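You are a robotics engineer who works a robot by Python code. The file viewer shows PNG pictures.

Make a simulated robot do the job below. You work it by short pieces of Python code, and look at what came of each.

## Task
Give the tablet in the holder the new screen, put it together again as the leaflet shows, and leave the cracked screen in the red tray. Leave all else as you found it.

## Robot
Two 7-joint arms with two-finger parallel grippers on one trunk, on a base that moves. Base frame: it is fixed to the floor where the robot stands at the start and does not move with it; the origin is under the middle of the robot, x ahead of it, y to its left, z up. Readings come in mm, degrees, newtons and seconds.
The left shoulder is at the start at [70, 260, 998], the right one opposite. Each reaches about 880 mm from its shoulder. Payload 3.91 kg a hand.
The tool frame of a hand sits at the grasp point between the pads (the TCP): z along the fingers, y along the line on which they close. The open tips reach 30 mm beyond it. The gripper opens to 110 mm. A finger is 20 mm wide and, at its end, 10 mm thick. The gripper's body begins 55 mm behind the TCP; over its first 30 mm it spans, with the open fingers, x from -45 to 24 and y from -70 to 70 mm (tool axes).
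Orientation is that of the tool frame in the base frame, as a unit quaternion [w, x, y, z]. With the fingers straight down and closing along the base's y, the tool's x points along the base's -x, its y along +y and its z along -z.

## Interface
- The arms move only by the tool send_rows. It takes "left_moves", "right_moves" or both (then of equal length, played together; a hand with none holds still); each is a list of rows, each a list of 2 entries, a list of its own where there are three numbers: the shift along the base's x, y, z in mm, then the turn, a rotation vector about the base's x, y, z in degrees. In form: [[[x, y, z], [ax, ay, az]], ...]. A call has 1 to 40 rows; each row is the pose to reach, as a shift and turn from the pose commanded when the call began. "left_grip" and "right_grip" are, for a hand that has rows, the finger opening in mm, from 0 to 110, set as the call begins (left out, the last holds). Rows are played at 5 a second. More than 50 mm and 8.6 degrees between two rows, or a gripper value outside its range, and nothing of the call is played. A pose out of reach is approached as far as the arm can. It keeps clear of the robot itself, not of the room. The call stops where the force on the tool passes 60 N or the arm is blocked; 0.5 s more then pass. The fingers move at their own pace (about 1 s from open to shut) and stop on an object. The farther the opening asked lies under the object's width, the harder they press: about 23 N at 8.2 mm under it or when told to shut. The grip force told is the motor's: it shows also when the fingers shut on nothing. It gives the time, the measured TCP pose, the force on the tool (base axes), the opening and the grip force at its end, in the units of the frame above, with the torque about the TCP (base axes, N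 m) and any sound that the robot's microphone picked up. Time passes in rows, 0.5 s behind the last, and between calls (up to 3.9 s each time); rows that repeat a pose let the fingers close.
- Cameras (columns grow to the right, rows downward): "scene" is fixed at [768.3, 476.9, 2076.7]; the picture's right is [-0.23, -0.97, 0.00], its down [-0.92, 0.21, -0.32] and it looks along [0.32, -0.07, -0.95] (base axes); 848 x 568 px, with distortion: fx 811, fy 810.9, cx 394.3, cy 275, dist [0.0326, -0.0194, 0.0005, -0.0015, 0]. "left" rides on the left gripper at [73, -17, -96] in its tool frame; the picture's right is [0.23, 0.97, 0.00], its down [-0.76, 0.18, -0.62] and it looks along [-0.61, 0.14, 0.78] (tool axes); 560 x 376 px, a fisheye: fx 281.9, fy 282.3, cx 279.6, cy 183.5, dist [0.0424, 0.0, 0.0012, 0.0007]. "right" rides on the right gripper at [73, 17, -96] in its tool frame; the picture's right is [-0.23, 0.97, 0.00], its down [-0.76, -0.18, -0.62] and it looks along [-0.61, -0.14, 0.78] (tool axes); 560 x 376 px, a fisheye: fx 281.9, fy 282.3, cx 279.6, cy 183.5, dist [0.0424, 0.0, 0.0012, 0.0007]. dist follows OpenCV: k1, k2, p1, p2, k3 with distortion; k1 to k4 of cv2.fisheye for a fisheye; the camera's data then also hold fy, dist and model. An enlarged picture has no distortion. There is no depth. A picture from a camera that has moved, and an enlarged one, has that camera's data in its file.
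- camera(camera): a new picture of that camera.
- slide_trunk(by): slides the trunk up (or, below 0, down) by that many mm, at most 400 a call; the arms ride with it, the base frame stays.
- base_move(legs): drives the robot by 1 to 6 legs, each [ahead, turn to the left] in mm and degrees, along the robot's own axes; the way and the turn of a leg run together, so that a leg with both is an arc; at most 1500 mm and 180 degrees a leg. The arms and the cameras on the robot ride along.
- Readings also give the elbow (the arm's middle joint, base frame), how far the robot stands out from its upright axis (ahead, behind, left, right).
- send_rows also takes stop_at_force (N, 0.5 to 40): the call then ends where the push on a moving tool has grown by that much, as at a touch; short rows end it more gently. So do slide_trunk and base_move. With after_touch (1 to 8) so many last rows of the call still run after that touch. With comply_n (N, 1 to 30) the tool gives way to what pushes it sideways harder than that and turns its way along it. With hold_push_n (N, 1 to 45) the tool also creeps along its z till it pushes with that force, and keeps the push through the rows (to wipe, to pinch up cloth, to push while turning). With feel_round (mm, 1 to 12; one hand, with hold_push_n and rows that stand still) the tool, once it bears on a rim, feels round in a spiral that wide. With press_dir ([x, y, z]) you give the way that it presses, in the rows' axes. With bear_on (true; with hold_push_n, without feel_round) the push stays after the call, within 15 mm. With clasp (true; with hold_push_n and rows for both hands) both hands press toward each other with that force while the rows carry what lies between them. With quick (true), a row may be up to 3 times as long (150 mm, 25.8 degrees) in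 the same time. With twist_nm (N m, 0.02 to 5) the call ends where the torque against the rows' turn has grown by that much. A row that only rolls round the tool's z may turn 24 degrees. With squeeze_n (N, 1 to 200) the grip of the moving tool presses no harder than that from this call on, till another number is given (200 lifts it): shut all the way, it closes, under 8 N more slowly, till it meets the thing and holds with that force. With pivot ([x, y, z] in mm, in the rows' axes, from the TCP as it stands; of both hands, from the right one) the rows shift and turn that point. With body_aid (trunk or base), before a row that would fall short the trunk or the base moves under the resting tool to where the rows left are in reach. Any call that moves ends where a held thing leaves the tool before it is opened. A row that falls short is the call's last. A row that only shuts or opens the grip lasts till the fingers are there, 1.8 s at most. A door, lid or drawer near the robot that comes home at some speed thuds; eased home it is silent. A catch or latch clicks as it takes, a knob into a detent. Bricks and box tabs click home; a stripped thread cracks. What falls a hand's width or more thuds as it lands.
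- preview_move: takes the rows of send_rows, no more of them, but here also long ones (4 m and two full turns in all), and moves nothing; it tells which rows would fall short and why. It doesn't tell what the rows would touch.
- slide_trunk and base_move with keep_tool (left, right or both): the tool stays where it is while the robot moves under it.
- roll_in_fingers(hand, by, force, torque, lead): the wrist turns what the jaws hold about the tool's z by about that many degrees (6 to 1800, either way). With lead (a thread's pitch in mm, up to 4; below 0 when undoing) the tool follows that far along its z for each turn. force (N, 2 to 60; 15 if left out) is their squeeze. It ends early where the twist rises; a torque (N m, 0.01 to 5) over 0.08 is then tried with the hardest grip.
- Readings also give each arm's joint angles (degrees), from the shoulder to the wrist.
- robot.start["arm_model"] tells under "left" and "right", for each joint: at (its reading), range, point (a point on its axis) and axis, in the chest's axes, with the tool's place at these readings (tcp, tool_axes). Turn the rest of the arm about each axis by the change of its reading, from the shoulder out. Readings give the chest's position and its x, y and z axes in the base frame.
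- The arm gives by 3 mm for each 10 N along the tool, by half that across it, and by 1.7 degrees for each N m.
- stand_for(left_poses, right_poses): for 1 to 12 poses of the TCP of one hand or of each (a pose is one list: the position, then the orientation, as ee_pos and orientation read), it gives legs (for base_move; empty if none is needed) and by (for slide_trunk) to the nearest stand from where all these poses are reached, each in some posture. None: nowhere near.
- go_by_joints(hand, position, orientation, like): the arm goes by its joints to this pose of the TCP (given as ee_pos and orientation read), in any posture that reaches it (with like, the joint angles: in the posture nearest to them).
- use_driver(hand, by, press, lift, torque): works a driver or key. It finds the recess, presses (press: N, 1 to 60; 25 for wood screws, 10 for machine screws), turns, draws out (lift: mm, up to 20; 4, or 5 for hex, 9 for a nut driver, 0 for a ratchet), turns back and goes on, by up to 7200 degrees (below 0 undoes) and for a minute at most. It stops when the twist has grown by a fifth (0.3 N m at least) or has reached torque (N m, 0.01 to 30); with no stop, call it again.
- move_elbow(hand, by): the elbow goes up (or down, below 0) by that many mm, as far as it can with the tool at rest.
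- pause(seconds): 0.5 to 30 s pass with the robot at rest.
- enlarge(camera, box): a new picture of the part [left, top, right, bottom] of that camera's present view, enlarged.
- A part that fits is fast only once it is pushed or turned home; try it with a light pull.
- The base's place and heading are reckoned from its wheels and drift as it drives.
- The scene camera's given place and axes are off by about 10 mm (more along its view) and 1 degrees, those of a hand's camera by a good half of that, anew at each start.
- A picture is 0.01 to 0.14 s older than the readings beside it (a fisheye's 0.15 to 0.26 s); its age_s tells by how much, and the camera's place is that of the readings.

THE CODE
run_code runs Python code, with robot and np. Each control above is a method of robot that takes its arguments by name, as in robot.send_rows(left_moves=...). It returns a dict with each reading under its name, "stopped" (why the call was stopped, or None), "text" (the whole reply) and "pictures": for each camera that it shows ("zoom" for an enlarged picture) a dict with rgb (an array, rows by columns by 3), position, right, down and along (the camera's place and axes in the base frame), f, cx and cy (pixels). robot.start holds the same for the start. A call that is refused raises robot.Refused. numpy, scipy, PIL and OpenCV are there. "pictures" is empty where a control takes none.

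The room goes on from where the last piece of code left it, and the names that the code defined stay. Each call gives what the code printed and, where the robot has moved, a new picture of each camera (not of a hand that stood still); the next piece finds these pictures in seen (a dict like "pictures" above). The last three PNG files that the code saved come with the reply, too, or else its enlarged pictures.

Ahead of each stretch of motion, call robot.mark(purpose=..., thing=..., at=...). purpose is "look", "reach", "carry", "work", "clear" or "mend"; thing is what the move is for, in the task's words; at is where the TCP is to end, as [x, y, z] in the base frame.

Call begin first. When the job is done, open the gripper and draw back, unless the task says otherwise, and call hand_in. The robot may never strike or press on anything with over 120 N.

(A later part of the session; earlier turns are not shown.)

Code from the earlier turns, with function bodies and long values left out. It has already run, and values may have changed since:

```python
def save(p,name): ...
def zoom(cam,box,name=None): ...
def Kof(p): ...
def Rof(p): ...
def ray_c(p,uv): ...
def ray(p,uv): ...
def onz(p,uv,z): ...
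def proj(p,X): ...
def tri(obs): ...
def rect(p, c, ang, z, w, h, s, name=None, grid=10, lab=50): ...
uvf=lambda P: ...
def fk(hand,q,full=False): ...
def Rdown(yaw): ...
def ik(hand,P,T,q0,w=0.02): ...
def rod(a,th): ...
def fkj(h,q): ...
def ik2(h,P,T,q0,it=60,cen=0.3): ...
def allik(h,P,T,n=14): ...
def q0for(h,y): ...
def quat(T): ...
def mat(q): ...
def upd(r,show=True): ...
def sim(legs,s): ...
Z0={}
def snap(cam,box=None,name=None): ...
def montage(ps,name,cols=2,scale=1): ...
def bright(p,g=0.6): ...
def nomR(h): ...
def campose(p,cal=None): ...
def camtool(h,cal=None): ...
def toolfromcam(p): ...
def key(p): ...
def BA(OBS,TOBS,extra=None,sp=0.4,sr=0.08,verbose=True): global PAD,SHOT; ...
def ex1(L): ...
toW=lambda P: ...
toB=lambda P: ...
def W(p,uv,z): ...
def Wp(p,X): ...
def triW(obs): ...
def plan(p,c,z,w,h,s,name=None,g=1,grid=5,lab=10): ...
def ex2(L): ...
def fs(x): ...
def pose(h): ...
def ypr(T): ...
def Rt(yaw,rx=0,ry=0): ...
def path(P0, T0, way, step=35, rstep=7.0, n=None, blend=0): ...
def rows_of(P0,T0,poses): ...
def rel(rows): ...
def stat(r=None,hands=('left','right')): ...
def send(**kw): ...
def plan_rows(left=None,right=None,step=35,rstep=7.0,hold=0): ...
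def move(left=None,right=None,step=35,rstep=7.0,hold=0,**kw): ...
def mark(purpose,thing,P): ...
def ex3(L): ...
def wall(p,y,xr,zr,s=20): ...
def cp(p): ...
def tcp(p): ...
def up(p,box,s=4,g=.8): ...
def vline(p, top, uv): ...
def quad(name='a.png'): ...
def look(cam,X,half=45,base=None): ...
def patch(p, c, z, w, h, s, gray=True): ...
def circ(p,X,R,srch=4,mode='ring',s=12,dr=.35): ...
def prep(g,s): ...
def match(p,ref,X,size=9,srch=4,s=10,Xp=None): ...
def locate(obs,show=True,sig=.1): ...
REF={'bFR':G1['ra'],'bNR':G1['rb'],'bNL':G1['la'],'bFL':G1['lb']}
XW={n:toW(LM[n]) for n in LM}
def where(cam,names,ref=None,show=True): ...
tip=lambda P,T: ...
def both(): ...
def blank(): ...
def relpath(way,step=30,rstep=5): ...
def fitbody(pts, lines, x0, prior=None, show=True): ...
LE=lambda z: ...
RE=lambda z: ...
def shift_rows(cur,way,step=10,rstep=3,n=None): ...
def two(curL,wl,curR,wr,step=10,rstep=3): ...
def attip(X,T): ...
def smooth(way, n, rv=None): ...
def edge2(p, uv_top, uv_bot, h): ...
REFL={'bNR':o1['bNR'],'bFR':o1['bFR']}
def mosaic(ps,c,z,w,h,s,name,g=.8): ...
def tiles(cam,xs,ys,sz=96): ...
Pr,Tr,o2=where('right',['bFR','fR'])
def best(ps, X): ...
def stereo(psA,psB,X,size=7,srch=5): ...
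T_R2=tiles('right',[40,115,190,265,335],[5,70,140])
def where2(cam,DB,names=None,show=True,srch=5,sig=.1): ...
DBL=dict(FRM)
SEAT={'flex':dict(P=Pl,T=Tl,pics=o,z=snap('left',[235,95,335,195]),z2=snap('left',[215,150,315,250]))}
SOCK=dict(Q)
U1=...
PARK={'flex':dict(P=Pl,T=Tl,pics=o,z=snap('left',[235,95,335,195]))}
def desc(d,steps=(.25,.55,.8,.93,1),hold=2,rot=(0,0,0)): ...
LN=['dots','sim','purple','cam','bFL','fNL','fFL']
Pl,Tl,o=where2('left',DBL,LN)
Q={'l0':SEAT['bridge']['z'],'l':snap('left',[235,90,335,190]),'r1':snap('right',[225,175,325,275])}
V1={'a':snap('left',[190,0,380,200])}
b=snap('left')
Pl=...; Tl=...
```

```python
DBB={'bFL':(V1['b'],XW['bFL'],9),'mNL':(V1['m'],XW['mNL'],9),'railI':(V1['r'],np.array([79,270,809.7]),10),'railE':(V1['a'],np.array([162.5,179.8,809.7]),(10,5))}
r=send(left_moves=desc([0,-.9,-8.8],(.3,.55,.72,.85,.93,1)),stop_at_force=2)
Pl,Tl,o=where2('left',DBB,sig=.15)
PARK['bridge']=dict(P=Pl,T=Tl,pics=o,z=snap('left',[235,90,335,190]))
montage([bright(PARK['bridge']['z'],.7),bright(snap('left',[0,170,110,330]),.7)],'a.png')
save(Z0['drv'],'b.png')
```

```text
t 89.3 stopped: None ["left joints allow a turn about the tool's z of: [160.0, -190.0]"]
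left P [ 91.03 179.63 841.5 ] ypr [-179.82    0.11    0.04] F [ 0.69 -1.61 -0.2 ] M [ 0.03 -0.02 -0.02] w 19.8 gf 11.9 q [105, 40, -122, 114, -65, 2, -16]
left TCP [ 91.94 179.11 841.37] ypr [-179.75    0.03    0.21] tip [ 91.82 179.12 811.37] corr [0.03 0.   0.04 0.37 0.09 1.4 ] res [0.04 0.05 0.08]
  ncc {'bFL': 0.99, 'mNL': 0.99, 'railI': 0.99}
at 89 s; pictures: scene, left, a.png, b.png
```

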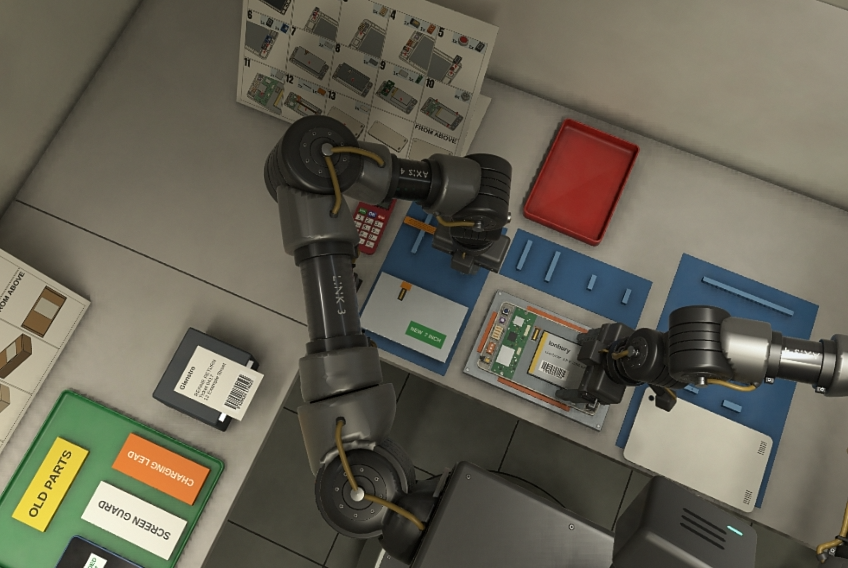

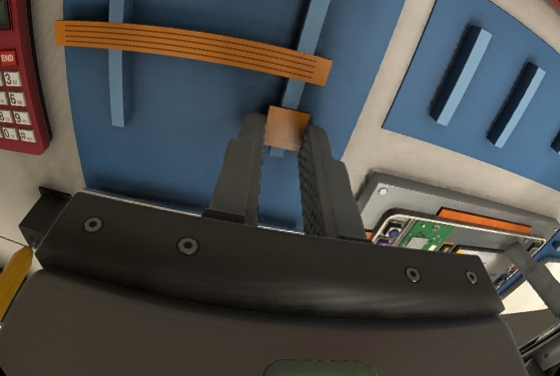

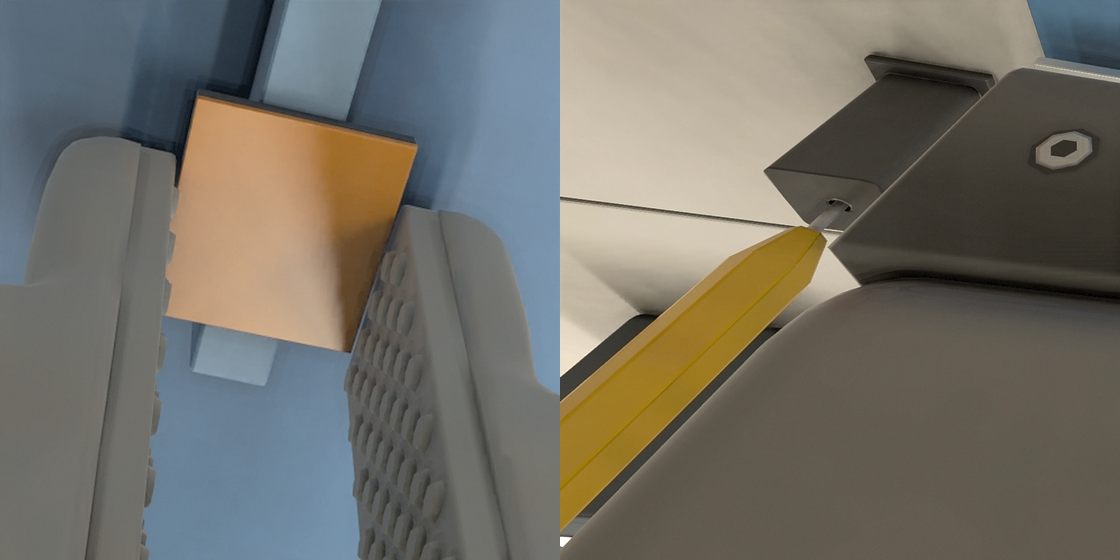

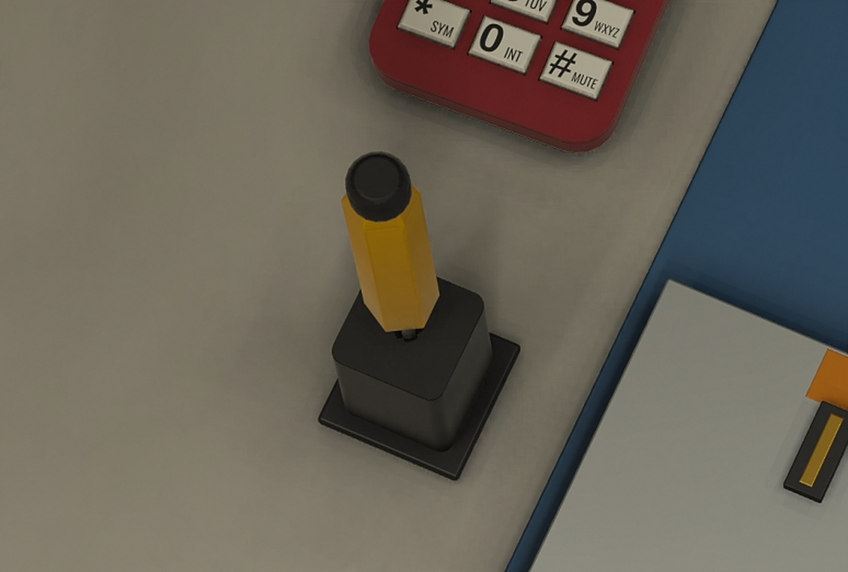

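```python
V2=snap('left',[0,170,110,330]);V3=snap('left',[0,235,80,340]);V4=snap('left',[10,170,90,260])
montage([bright(V2,.6),bright(V3,.6),bright(V4,.6)],'a.png',3)
print('hole',triW([(V2,(279,206)),(Z0['drv'],(405,333))]))
print('base corner',triW([(V2,(305,56)),(Z0['drv'],(407,297))]),W(Z0['drv'],[(318,420),(457,478),(520,348)],801))
r=send(left_moves=rel([[[0,.3,-.8]],[[0,.3,-1.5]],[[0,.3,-1.5]]]),stop_at_force=2)
Pl,Tl,o=where2('left',DBB,sig=.15)
PARK['bridge']=dict(P=Pl,T=Tl,pics=o,z=snap('left',[235,90,335,190]))
```

```text
hole (array([-15.2 , 345.7 , 838.09]), [0.67, 0.67])
base corner (array([  3.93, 357.89, 801.43]), [2.39, 2.39]) [[-31.16 361.81 801.  ]
 [-31.03 328.25 801.  ]
 [  1.74 328.12 801.  ]]
t 90.6 stopped: stopped in row 3 (left hand): the force on the tool changed by as much as was asked; the commanded pose now lies on the row's line, as far along as the tool got ["left joints allow a turn about the tool's z of: [160.0, -190.0]", "stopped in row 3 (left hand): the force on the tool changed by as much as was asked; the commanded pose now lies on the row's line, as far along as the tool got"]
left P [ 91.21 179.89 841.5 ] ypr [-179.82    0.11    0.04] F [-0.3 -0.6  1. ] M [ 0.01  0.01 -0.01] w 19.8 gf 12.2 q [105, 40, -122, 114, -65, 2, -16]
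left TCP [ 92.14 179.33 841.34] ypr [-179.75    0.      0.2 ] tip [ 92.04 179.33 811.34] corr [0.02 0.   0.04 0.36 0.1  1.39] res [0.02 0.05 0.07]
  ncc {'bFL': 0.99, 'mNL': 0.99, 'railI': 0.99}
at 91 s; pictures: scene, a.png
```

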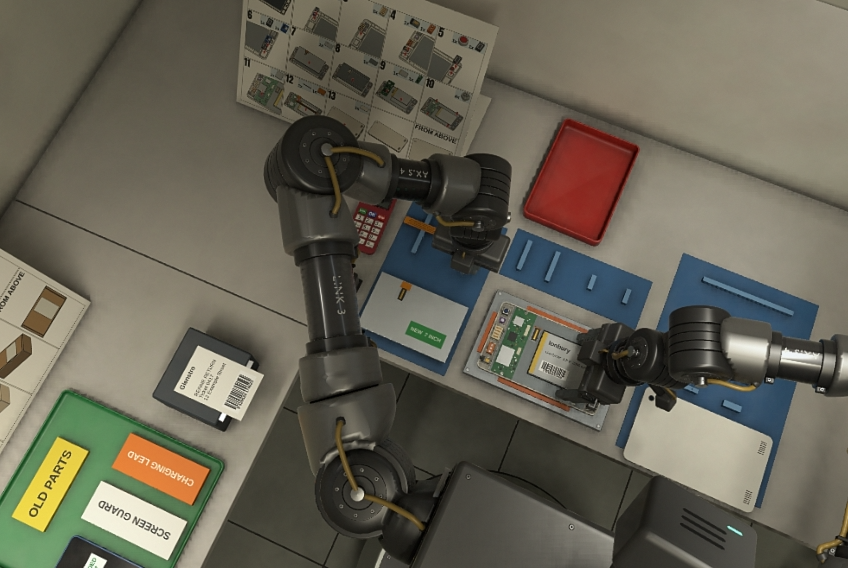

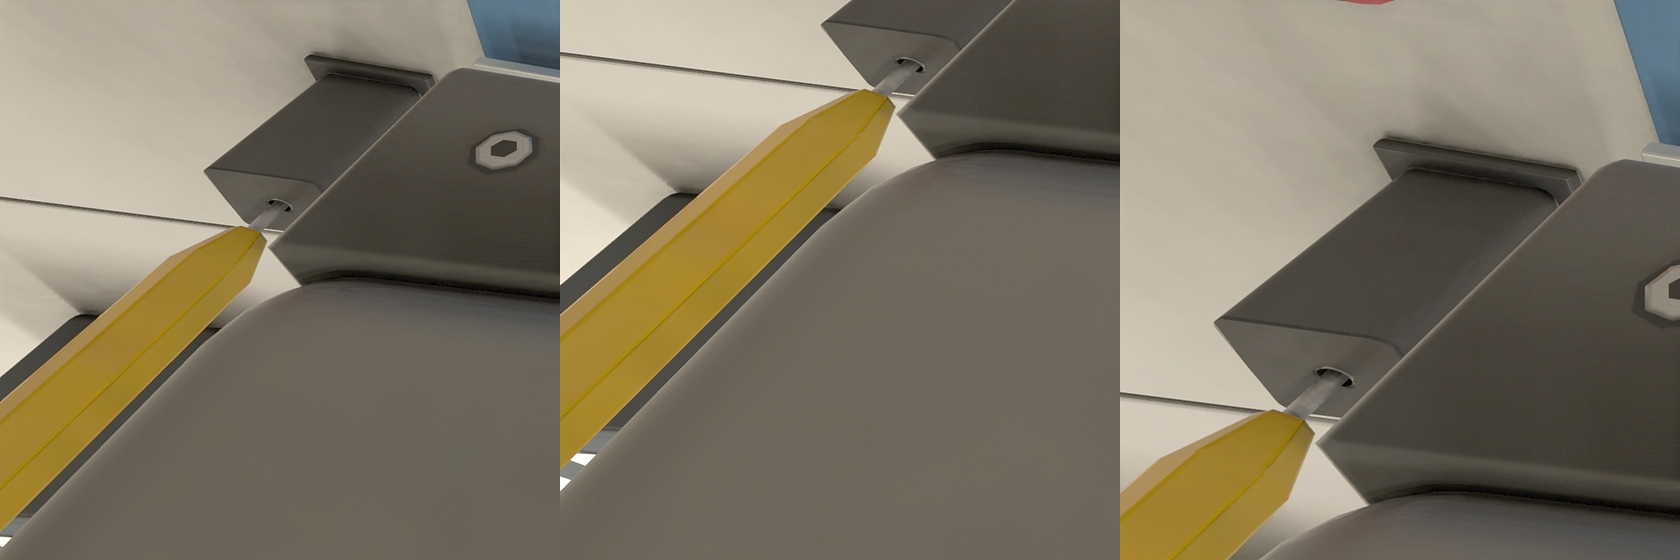

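```python
def plane_of(p,a,b):
    q=cp(p);n=np.cross(ray(q,a)[0],ray(q,b)[0]);return n/np.linalg.norm(n),q['position']
n1,o1_=plane_of(V3,(218,136),(0,317));n2,_=plane_of(V3,(318,152),(0,468));n1*=np.sign(n1@n2);nm=(n1+n2)/np.linalg.norm(n1+n2)
ns,os_=plane_of(Z0['drv'],(401,297),(378,183))
ax=np.cross(nm,ns);ax/=np.linalg.norm(ax)*np.sign(ax[2]);print('axis',ax.tolist())
def at_z(z): return np.linalg.solve(np.array([nm,ns,[0,0,1]]),[nm@o1_,ns@os_,z])
for z in (838,860,900,920):print(at_z(z),Wp(Z0['drv'],at_z(z)),Wp(V3,at_z(z)), 'r',abs(n1@(at_z(z)-o1_)))
for z in (910,915,920,925):print(z,W(Z0['drv'],(378,178),z))
plan(Z0['drv'],(-15,345),860,60,70,12,'a.png');
```

```text
axis [0.018574338776190753, 0.007565136000074757, 0.9997988610997351]
[-14.73 344.9  838.  ] [[407.66 329.99]] [[356.83  65.25]] r 6.875992720556567
[-14.32 345.07 860.  ] [[400.48 294.43]] [[260.88 152.46]] r 7.182851857028035
[-13.58 345.37 900.  ] [[386.84 226.81]] [[ 11.54 379.04]] r 7.740777559703438
[-13.21 345.52 920.  ] [[379.71 191.48]] [[-173.21  546.95]] r 8.019740411041147
910 [[ -7.69 349.3  910.  ]]
915 [[ -9.21 348.18 915.  ]]
920 [[-10.72 347.07 920.  ]]
925 [[-12.24 345.95 925.  ]]
at 91 s; pictures: a.png
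```

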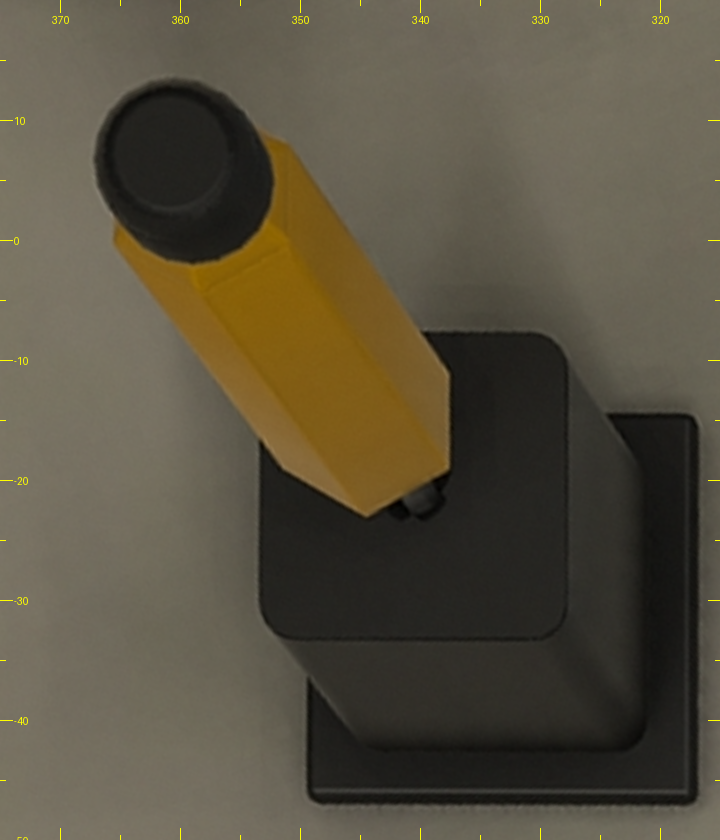

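```python
mark('clear','bridge connector',[92,179,865])
r=send(left_moves=rel([[[0,0,0]],[[0,0,0]],[[0,0,2]],[[0,0,10]],[[0,0,24]]]),right_moves=rel([[[0,0,3]],[[0,0,7]],[[0,0,12]],[[0,-2,22]],[[0,-6,34]]]),left_grip=32)
PARK['bridge']['after']=snap('left',[225,70,345,190])
mark('reach','screwdriver',[-14,345,968])
wl=[([88,195,930],None),([55,260,975],None),([-10,338,978],None),([-14,345.2,968],Rt(180))]
wr=[([0,-110,895],None),([0,-285,900],Rt(90,25))]
kw=plan_rows(wl,wr,step=32,hold=2);print(robot.preview_move(**kw)['text'])
r=send(**kw)
V5=snap('left',[215,50,345,180]);montage([PARK['bridge']['after'],bright(V5,.8)],'a.png')
```

```text
t 91.9 stopped: None ["left joints allow a turn about the tool's z of: [160.0, -190.0]", "right joints allow a turn about the tool's z of: [70.0, -280.0]"]
left P [ 92.28 178.94 864.5 ] ypr [-179.82    0.11    0.04] F [-0.26  0.18 -0.6 ] M [ 0.01  0.02 -0.03] w 31.9 gf 0.0 q [108, 40, -120, 115, -67, 4, -16]
right P [ -4.06 -55.72 874.5 ] ypr [89.79 21.97 -0.28] F [-0.5 -0.5  0.5] M [-0.01  0.02  0.01] w 88.2 gf 0.0 q [95, 6, -101, 116, -58, -7, 107]
every row is in reach
t 94.8 stopped: None ["left joints allow a turn about the tool's z of: [130.0, -200.0]", "right joints allow a turn about the tool's z of: [80.0, -250.0]"]
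left P [-14.23 346.16 971.3 ] ypr [-179.82    0.11    0.04] F [ 1.12 -0.17  0.5 ] M [ 0.    0.01 -0.01] w 31.9 gf 0.0 q [144, 70, -136, 130, -84, 16, -34]
right P [   1.33 -285.31  900.3 ] ypr [90.27 25.16  0.68] F [-1.04  0.23  0.6 ] M [0.01 0.01 0.  ] w 88.2 gf 0.1 q [99, 46, -102, 132, -57, 4, 84]
at 95 s; pictures: scene, right, left, a.png
```

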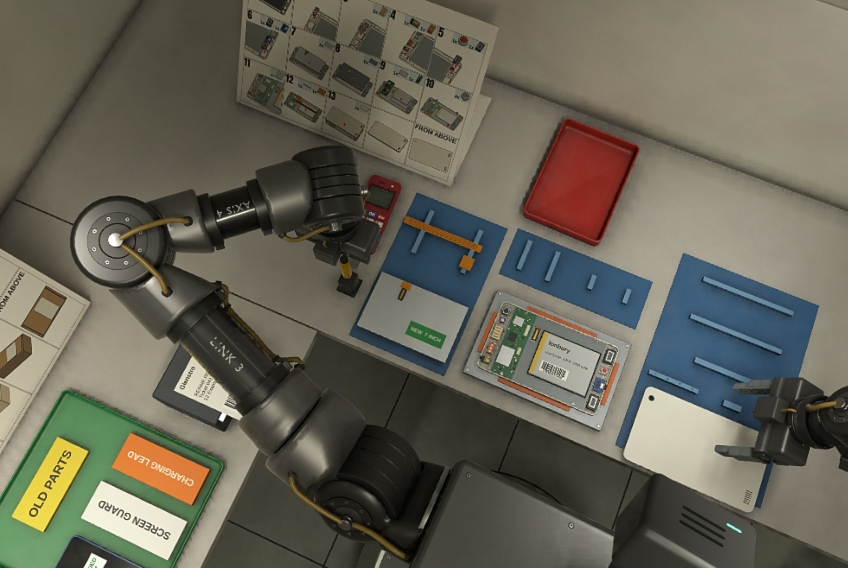

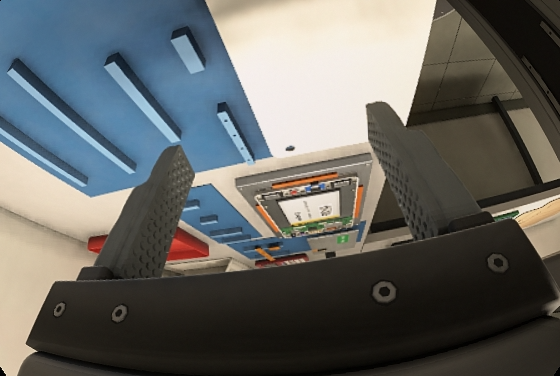

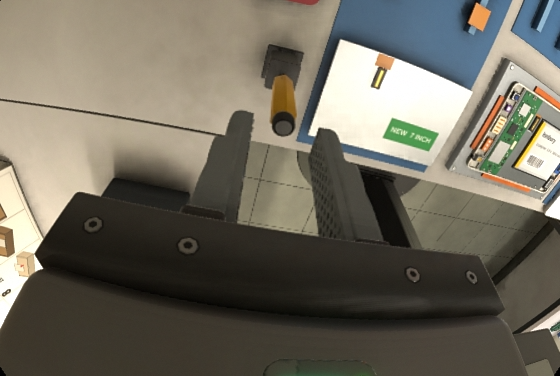

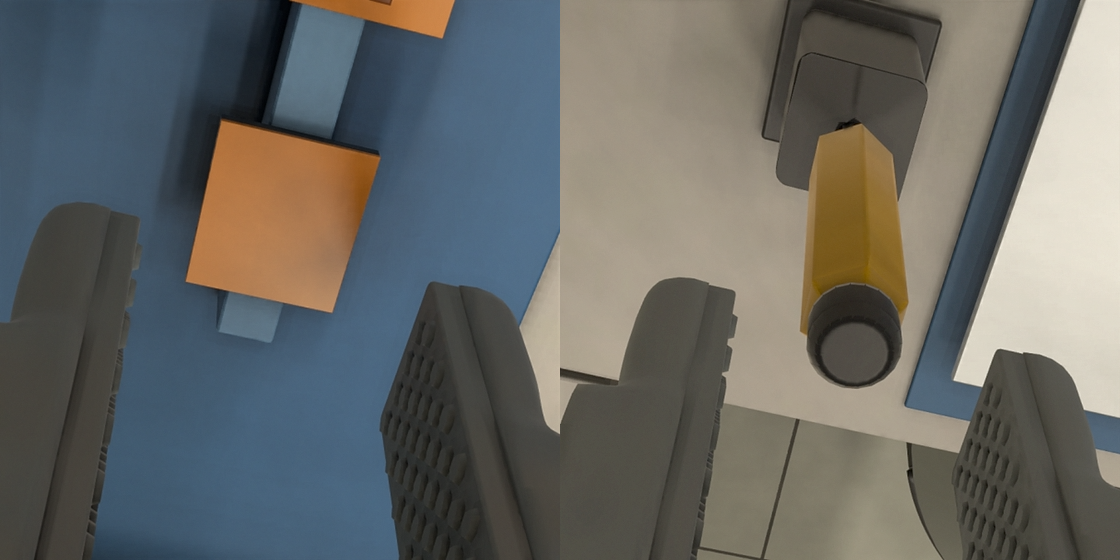

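```python
Z2={'tab':snap('scene',[465,285,635,435]),'L':snap('scene',[470,290,560,385]),'R':snap('scene',[545,325,635,420])}
SC4=W(Z0['scr'],[(267,56),(679,228),(566,489),(147,310)],811.9);print(SC4,np.linalg.norm(SC4[0]-SC4[1]),np.linalg.norm(SC4[0]-SC4[3]))
b=snap('left');V6={'FL':look('left',SC4[0],base=b),'NL':look('left',SC4[3],base=b),'FR':look('left',SC4[1],base=b),'NR':look('left',SC4[2],base=b)}
ob=[]
for k,X in zip(('FL','FR','NR','NL'),SC4):
    uv,c,Y=match(V6[k],Z0['scr'],X,8,4);print(k,c,Y-X);ob.append((V6[k],uv,X))
Pl,Tl=locate(ob,sig=.25)
print('cap',triW([(V5,(295,352)),(Z0['drv'],(378,178))]),'hole',triW([(V5,(289,130)),(Z0['drv'],(406,332))]))
plan(Z2['tab'],(0,0),816.5,220,140,6,'a.png');montage([V6[k] for k in V6],'b.png',4,.6)
```

```text
[[ 25.96 302.78 811.9 ]
 [ 25.54 147.07 811.9 ]
 [-74.59 147.24 811.9 ]
 [-74.56 302.72 811.9 ]] 155.71021912653234 100.5157028569858
FL 0.6710096597671509 [ 0.32 -0.79  0.  ]
FR 0.8484904766082764 [ 0.09 -0.3   0.  ]
NR 0.7204827666282654 [ 0.64 -0.11  0.  ]
NL 0.8550078272819519 [ 0.69 -0.74  0.  ]
left TCP [-14.84 346.12 968.5 ] ypr [-179.74   -0.02    0.07] tip [-14.88 346.11 938.5 ] corr [ 0.01  0.01  0.02 -0.14  0.98  0.91] res [0.05 0.13 0.07 0.04]
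cap (array([-13.84, 345.27, 929.76]), [0.41, 0.41]) hole (array([-14.11, 345.82, 833.91]), [0.07, 0.07])
at 95 s; pictures: a.png, b.png
```

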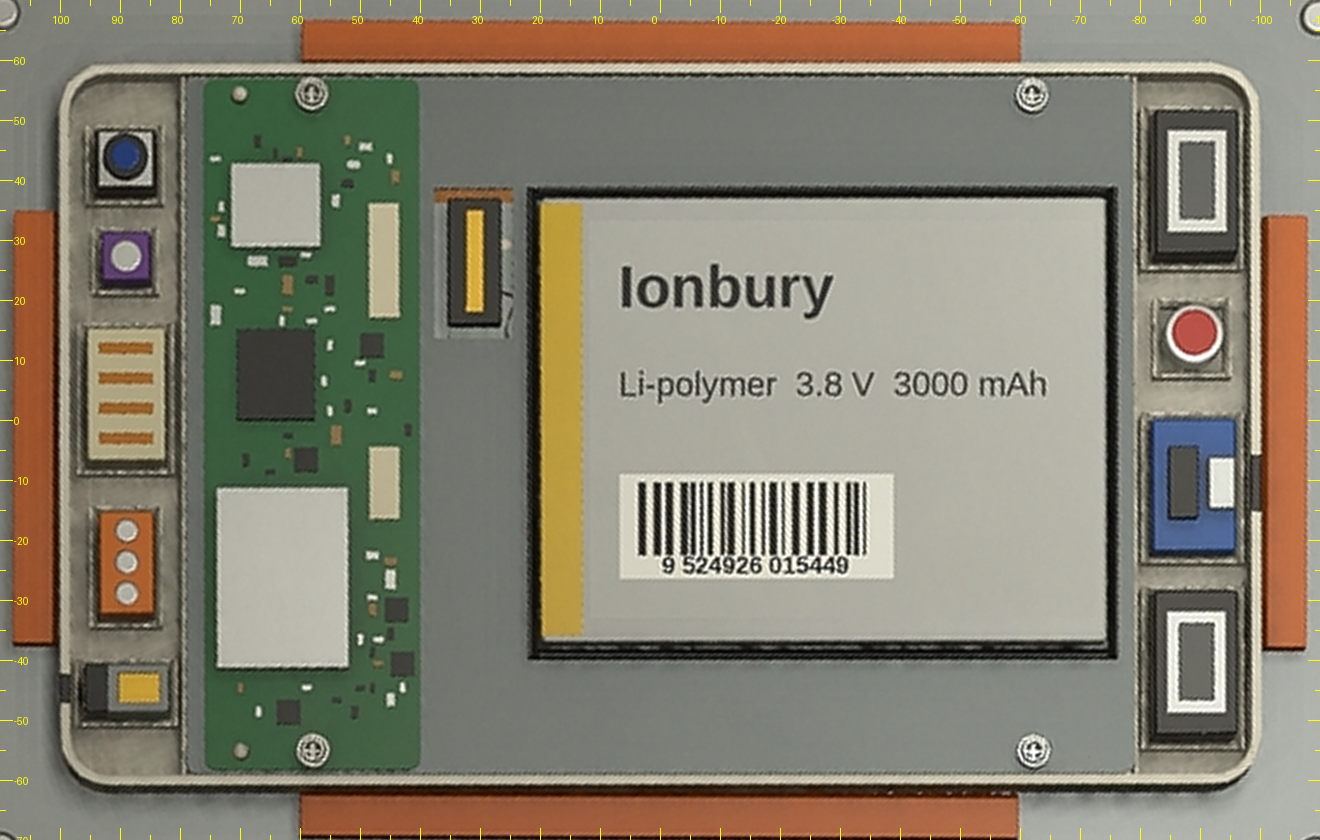

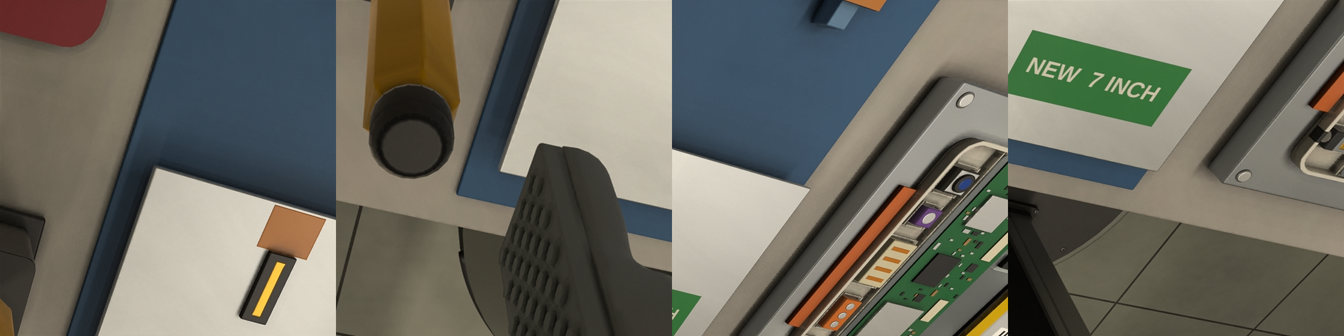

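```python
DBS={k:(V6[k],X,8) for k,X in zip(('FL','FR','NR','NL'),SC4)}
DBS['con']=(V6['FL'],np.array([2.8,256.3,814.8]),(9,20));DBS['label']=(V6['NR'],np.array([-44,200,811.9]),(30,16))
DBS['stand']=(V5,np.array([-2,334,838.]),6)
mark('reach','screwdriver',[-14,345.3,886])
rows=desc([.8,-.8,-82.5],(.1,.28,.5,.7,.86,.96,1),hold=2);print(robot.preview_move(left_moves=rows)['text'])
r=send(left_moves=rows,left_grip=26)
Pl,Tl,o=where2('left',DBS,['FL','FR','con','label'],sig=.2)
V7=snap('left',[205,40,365,250]);save(V7,'a.png')
```

```text
every row is in reach
t 96.7 stopped: None ["left joints allow a turn about the tool's z of: [130.0, -200.0]"]
left P [-11.69 345.92 885.3 ] ypr [-179.82    0.11    0.04] F [-0.17 -1.12  0.1 ] M [ 0.01 -0.01 -0.03] w 26.8 gf 0.1 q [129, 70, -137, 128, -75, 4, -35]
left TCP [-12.12 345.82 883.79] ypr [-179.76   -0.02    0.14] tip [-12.2  345.81 853.79] corr [-0.   -0.01  0.    0.09  0.34 -0.4 ] res [0.09 0.08 0.09 0.06]
  ncc {'FL': 0.88, 'FR': 0.91, 'con': 0.98, 'label': 1.0}
at 97 s; pictures: scene, left, a.png
```

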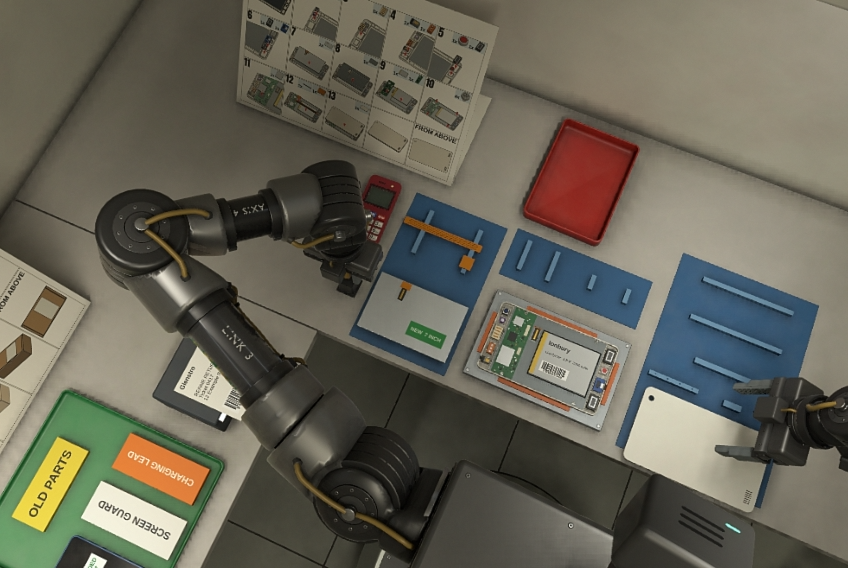

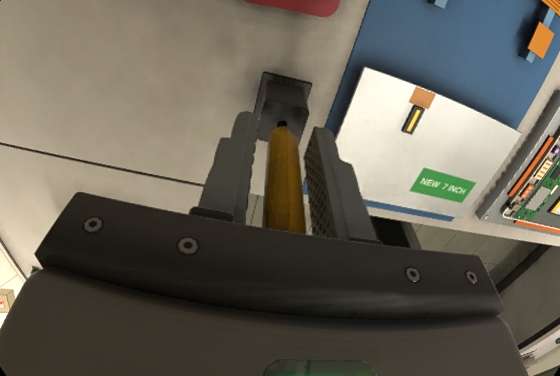

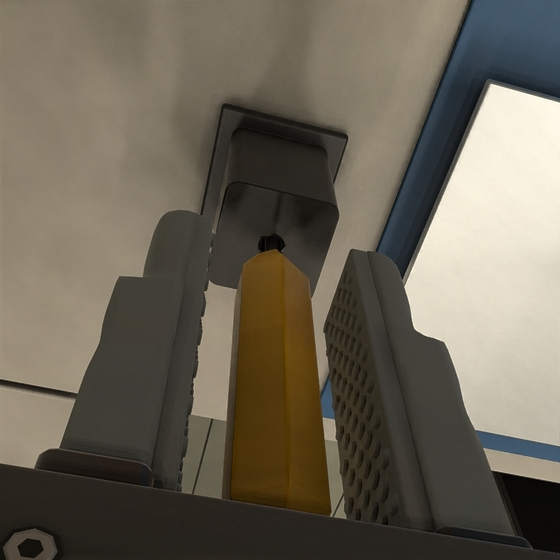

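```python
r=send(left_moves=rel([[[-1.7,-.5,0]]]*3),left_grip=22)
Pl,Tl,o=where2('left',DBS,['FL','FR','con','label'],sig=.2)
r=send(left_moves=rel([[[0,0,0]]]*5),left_grip=0,squeeze_n=200)
Pl,Tl,o=where2('left',DBS,['FL','FR','con','label'],sig=.2)
SEAT['driver']=dict(P=Pl,T=Tl,pics=o,z=snap('left',[235,70,335,170]))
mark('carry','screwdriver',[-14,345,945])
r=send(left_moves=rel([[[0,0,z]] for z in (3,10,20,32,44,54,60,60,60)]))
V8=snap('left',[240,50,330,140]);montage([SEAT['driver']['z'],bright(V8,.7)],'a.png')
```

```text
t 97.4 stopped: None ["left joints allow a turn about the tool's z of: [130.0, -200.0]"]
left P [-14.96 345.12 886.3 ] ypr [-179.82    0.11    0.04] F [-0.02 -0.14 -0.5 ] M [0.02 0.03 0.  ] w 21.4 gf 0.0 q [129, 71, -137, 129, -75, 4, -34]
left TCP [-14.45 344.68 884.16] ypr [-179.75   -0.04    0.06] tip [-14.48 344.66 854.16] corr [ 0.    0.   -0.01 -0.59 -1.16 -0.72] res [0.1  0.02 0.06 0.04]
  ncc {'FL': 0.91, 'FR': 0.92, 'con': 0.97, 'label': 0.99}
t 98.8 stopped: None ["left joints allow a turn about the tool's z of: [130.0, -200.0]"]
left P [-15.18 344.59 886.4 ] ypr [-179.82    0.11    0.04] F [0.62 0.33 0.5 ] M [-0.01  0.   -0.01] w 13.3 gf 23.2 q [129, 71, -137, 129, -75, 4, -34]
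left TCP [-13.97 344.76 884.85] ypr [-179.77    0.      0.12] tip [-14.03 344.76 854.85] corr [ 0.   -0.01  0.01 -0.42  0.23 -0.5 ] res [0.09 0.08 0.06 0.07]
  ncc {'FL': 0.91, 'FR': 0.91, 'con': 0.98, 'label': 1.0}
t 100.7 stopped: None ["left joints allow a turn about the tool's z of: [140.0, -200.0]"]
left P [-14.43 340.54 947.4 ] ypr [-179.82    0.11    0.04] F [-0.4 -0.3  0.5] M [-0.02  0.01  0.  ] w 13.3 gf 22.7 q [137, 70, -132, 130, -83, 13, -33]
at 101 s; pictures: scene, left, a.png
```

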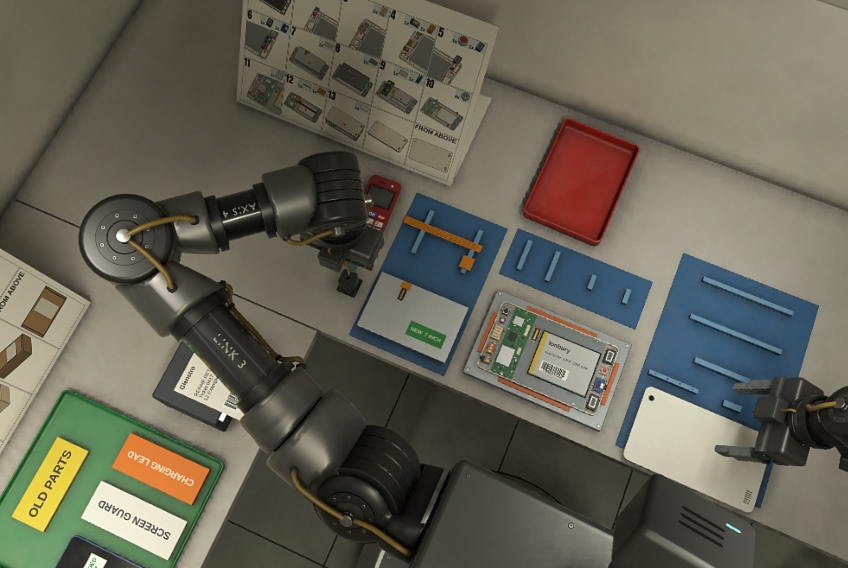

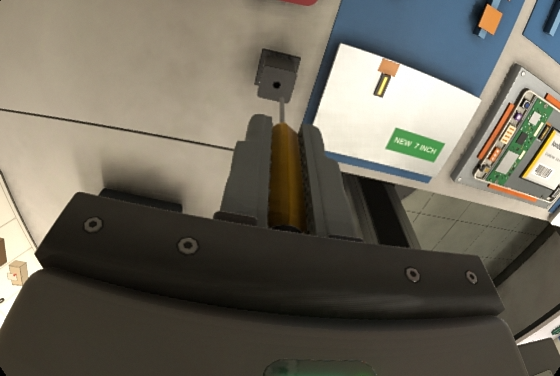

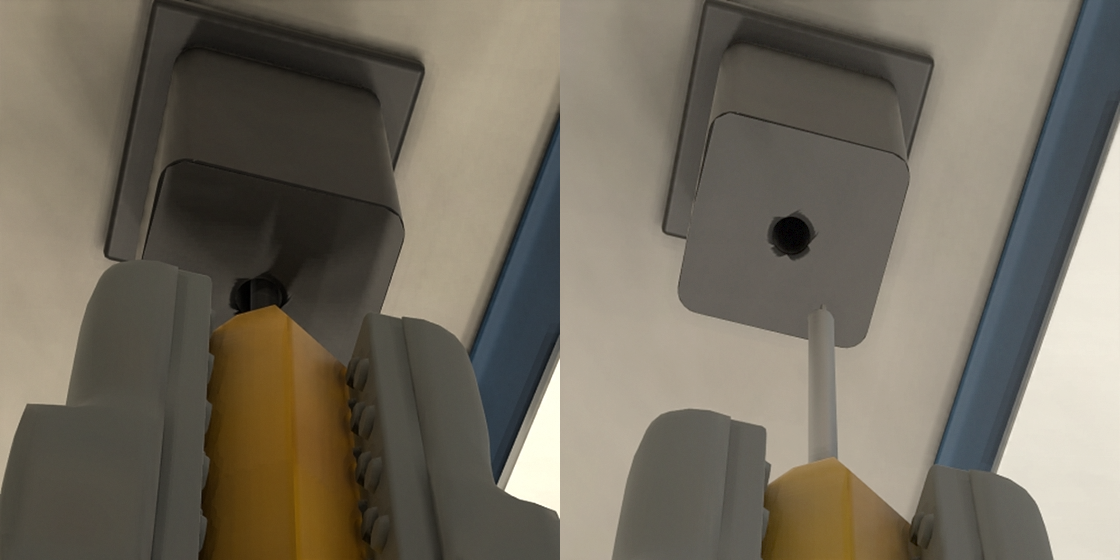

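```python
R_,t_=camtool('left');d=R_@ray_c(V8,(261,304))[0];print('tip in tool',t_+d*(-t_[0]/d[0]))
Pl,Tl,o=where2('left',DBS,['FL','FR','con','label'],sig=.2)
print('hole',triW([(V8,(233,235)),(SEAT['driver']['z'],(262,297))]),W(V8,(233,235),838));DBS['hole']=(V8,W(V8,(233,235),838)[0],12)
SCR={'FL':np.array([54.3,57.8,817.7]),'NL':np.array([-55,57.7,817.7]),'FR':np.array([54.1,-62,816.7]),'NR':np.array([-55.1,-62,816.7])}
mark('carry','screwdriver',[54.3,57.8,912])
r=move(left=[([-8,320,950],None),([48,75,935],None),([54.3,57.8,924],Rt(180),15),([54.3,57.8,914],None,6)],step=35,hold=3)
b=snap('right');X1={'l':snap('left',[235,45,325,135]),'r':look('right',SCR['FL']+[0,0,10],base=b)}
montage([bright(X1['l'],.8),bright(X1['r'],.8)],'a.png')
```

```text
tip in tool [ 0.    0.04 88.47]
left TCP [-14.09 341.67 945.57] ypr [-179.75    0.02    0.15] tip [-14.17 341.68 915.57] corr [-0.01 -0.01 -0.    0.7   0.76  0.18] res [0.04 0.08 0.12 0.02]
  ncc {'FL': 0.99, 'FR': 0.94, 'con': 0.99, 'label': 1.0}
hole (array([-14.26, 345.17, 835.35]), [0.15, 0.15]) [[-13.44 345.5  838.  ]]
t 103.8 stopped: None ["left joints allow a turn about the tool's z of: [180.0, -160.0]"]
left P [ 53.17  60.78 914.8 ] ypr [179.68  -0.25   0.04] F [ 0.   0.  -0.8] M [-0.02 -0.01 -0.01] w 13.3 gf 23.4 q [115, 23, -119, 123, -62, 10, 8]
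at 104 s; pictures: scene, left, a.png
```

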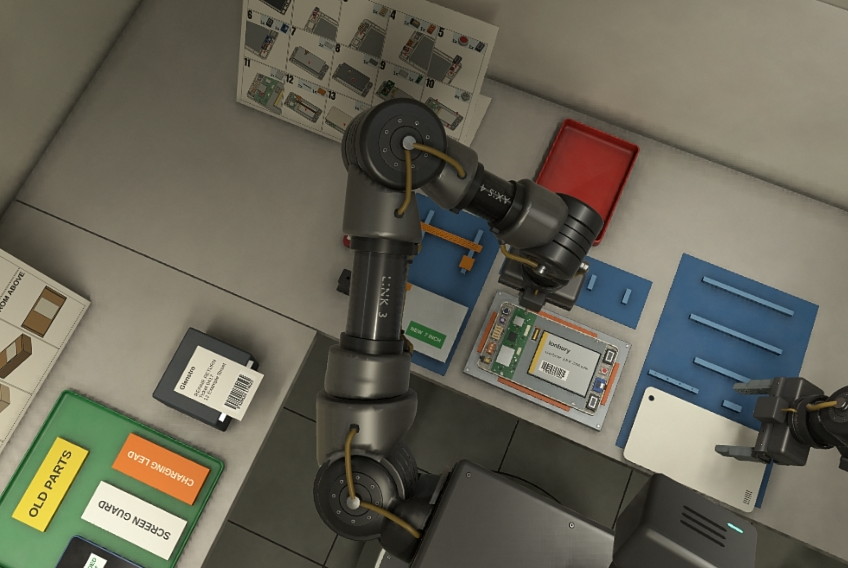

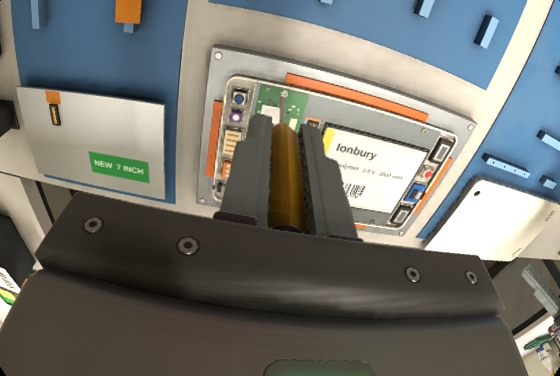

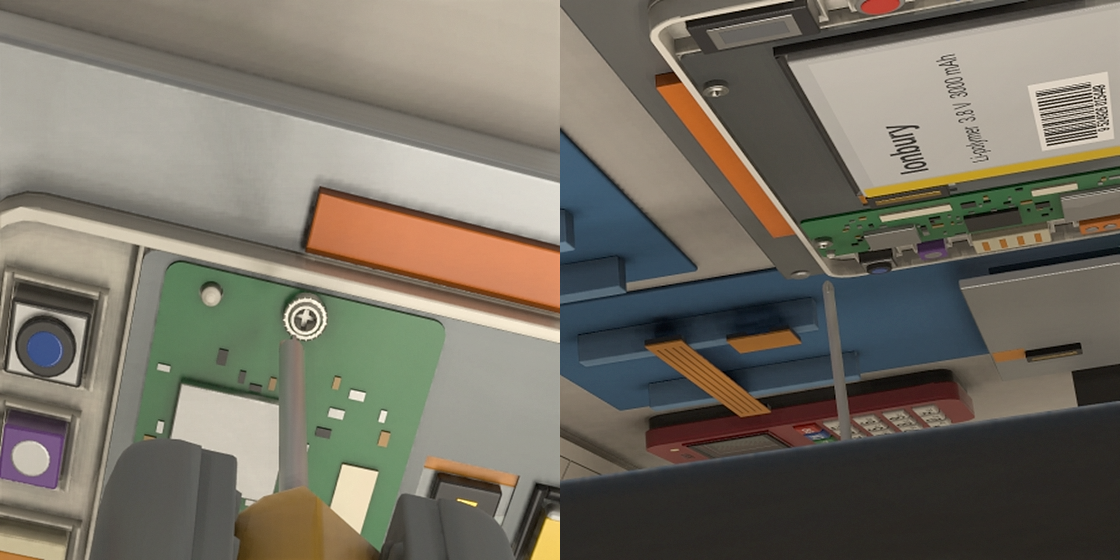

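```python
DBT=dict(DBL)
DBT['spkF']=(best(T_R2,np.array([40,-89.5,817.4])),np.array([40,-89.5,817.4]),(10,16));DBT['spkN']=(best(T_R2,np.array([-40,-89.5,817.4])),np.array([-40.5,-89.3,817.4]),(10,16))
DBT['bFR']=(REFL['bFR'],XW['bFR'],9);DBT['bNL']=(REF['bNL'],XW['bNL'],9);DBT['bNR']=(REFL['bNR'],XW['bNR'],9)
Pl,Tl,o=where2('left',DBT,['sim','purple','cam','bFL','bFR','fFL','spkF','mNL'],sig=.2)
b=snap('right');X1['r2']=look('right',XW['bFR'],base=b);X1['r3']=look('right',XW['bNR'],base=b)
print(W(X1['l'],(305,317),817.9))
Pr,Tr=locate([(X1['r'],(264,244),np.array([54.3,57.8,817.7])),(X1['r'],(240,273),XW['bFL']),(X1['r'],(154,89),SCR['FR']),(X1['r2'],match(X1['r2'],o2['bFR'],XW['bFR'],7)[0],XW['bFR'])],sig=.3)
X,res=triW([(X1['l'],(292,335)),(X1['r'],(268,281))]);print(X,res,'in tool',Tl.T@(X-Pl))
montage([up(X1['l'],[240,270,360,390],4),up(X1['r'],[210,220,330,340],4)],'a.png')
```

```text
left TCP [ 53.53  60.25 912.3 ] ypr [179.86  -0.18  -0.02] tip [ 53.54  60.16 882.3 ] corr [ 0.02  0.    0.08 -0.75 -2.02  0.37] res [0.16 0.3  0.33 0.33 0.14 0.24]
  ncc {'sim': 0.7, 'purple': 0.82, 'cam': 0.67, 'bFL': 0.57, 'bFR': 0.43, 'fFL': 0.61, 'spkF': 0.9}
[[ 53.93  58.22 817.9 ]]
right TCP [   2.37 -285.71  899.7 ] ypr [90.4  24.99  0.69] tip [   2.02 -273.04  872.51] corr [-0.1  -0.    0.25 -0.81 -0.24 -1.62] res [0.36 0.67 0.6  4.72]
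[ 54.79  60.26 827.66] [0.14, 0.14] in tool [ 1.23 -0.27 84.64]
at 104 s; pictures: a.png
```

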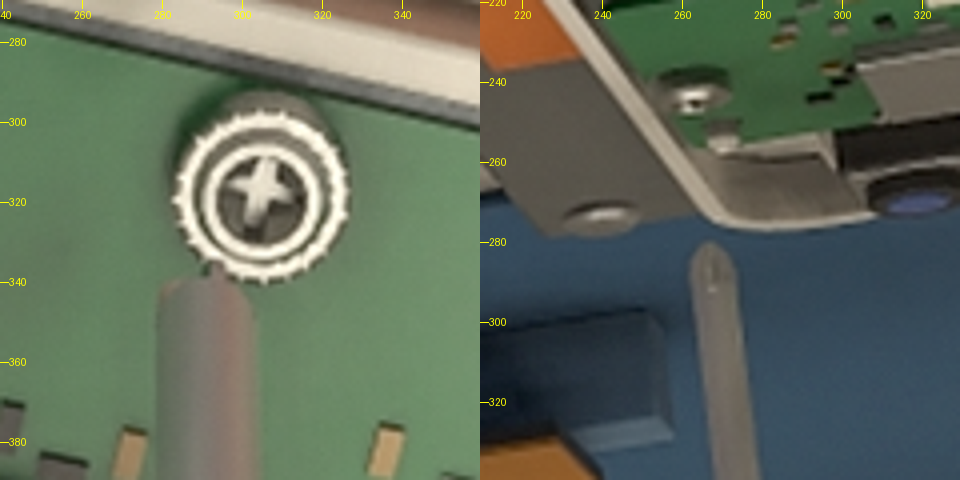

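```python
DT=np.array([.9,-.2,84.8])
DBD={n:(o[n],DBT[n][1],DBT[n][2]) for n in('sim','purple','cam','bFL','bFR','fFL','spkF')}
SCR['FL']=np.array([54.1,58.1,817.8]);X1['base']=o['base']
mark('work','far board screw',[53.2,58,907.5])
d=SCR['FL']+[0,0,5]-(Pl+Tl@DT)
r=send(left_moves=desc(d,(.5,.85,1)))
Pl,Tl,o=where2('left',DBD,sig=.15);print('tip',Pl+Tl@DT)
r=upd(robot.use_driver(hand='left',by=-1080,press=10,lift=4),False);stat(r,['left'])
b=snap('right');Y1={'l':snap('left',[235,45,325,135]),'r':look('right',SCR['FL']+[0,0,10],base=b)}
montage([bright(Y1['l'],.8),bright(Y1['r'],.8),up(Y1['r'],[200,200,340,340],4)],'a.png',3)
```

```text
t 104.9 stopped: None ["left joints allow a turn about the tool's z of: [180.0, -160.0]"]
left P [ 53.42  59.59 908.5 ] ypr [179.68  -0.22  -0.07] F [-0.14  0.02 -0.6 ] M [-0.03 -0.02 -0.02] w 13.3 gf 22.9 q [114, 23, -119, 123, -62, 9, 8]
left TCP [ 53.83  58.88 906.86] ypr [179.87  -0.3    0.01] tip [ 53.83  58.73 876.86] corr [ 0.01 -0.01  0.04  0.63 -0.19  1.26] res [1.49 0.12 0.12 0.07 0.06 0.11 0.07]
  ncc {'sim': 0.67, 'purple': 0.99, 'cam': 0.99, 'bFL': 0.98, 'bFR': 0.98, 'fFL': 0.98, 'spkF': 0.98}
tip [ 54.72  58.64 822.06]
t 169.0 stopped: None ['turned: -61.0']
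left P [ 53.46  58.87 907.8 ] ypr [-52.79   0.     0.  ] F [ 0.5 -0.  -0.9] M [-0.01 -0.03  0.  ] w 13.3 gf 23.1 q [104, 26, -102, 122, -78, 7, 134]
at 169 s; pictures: scene, left, a.png
```

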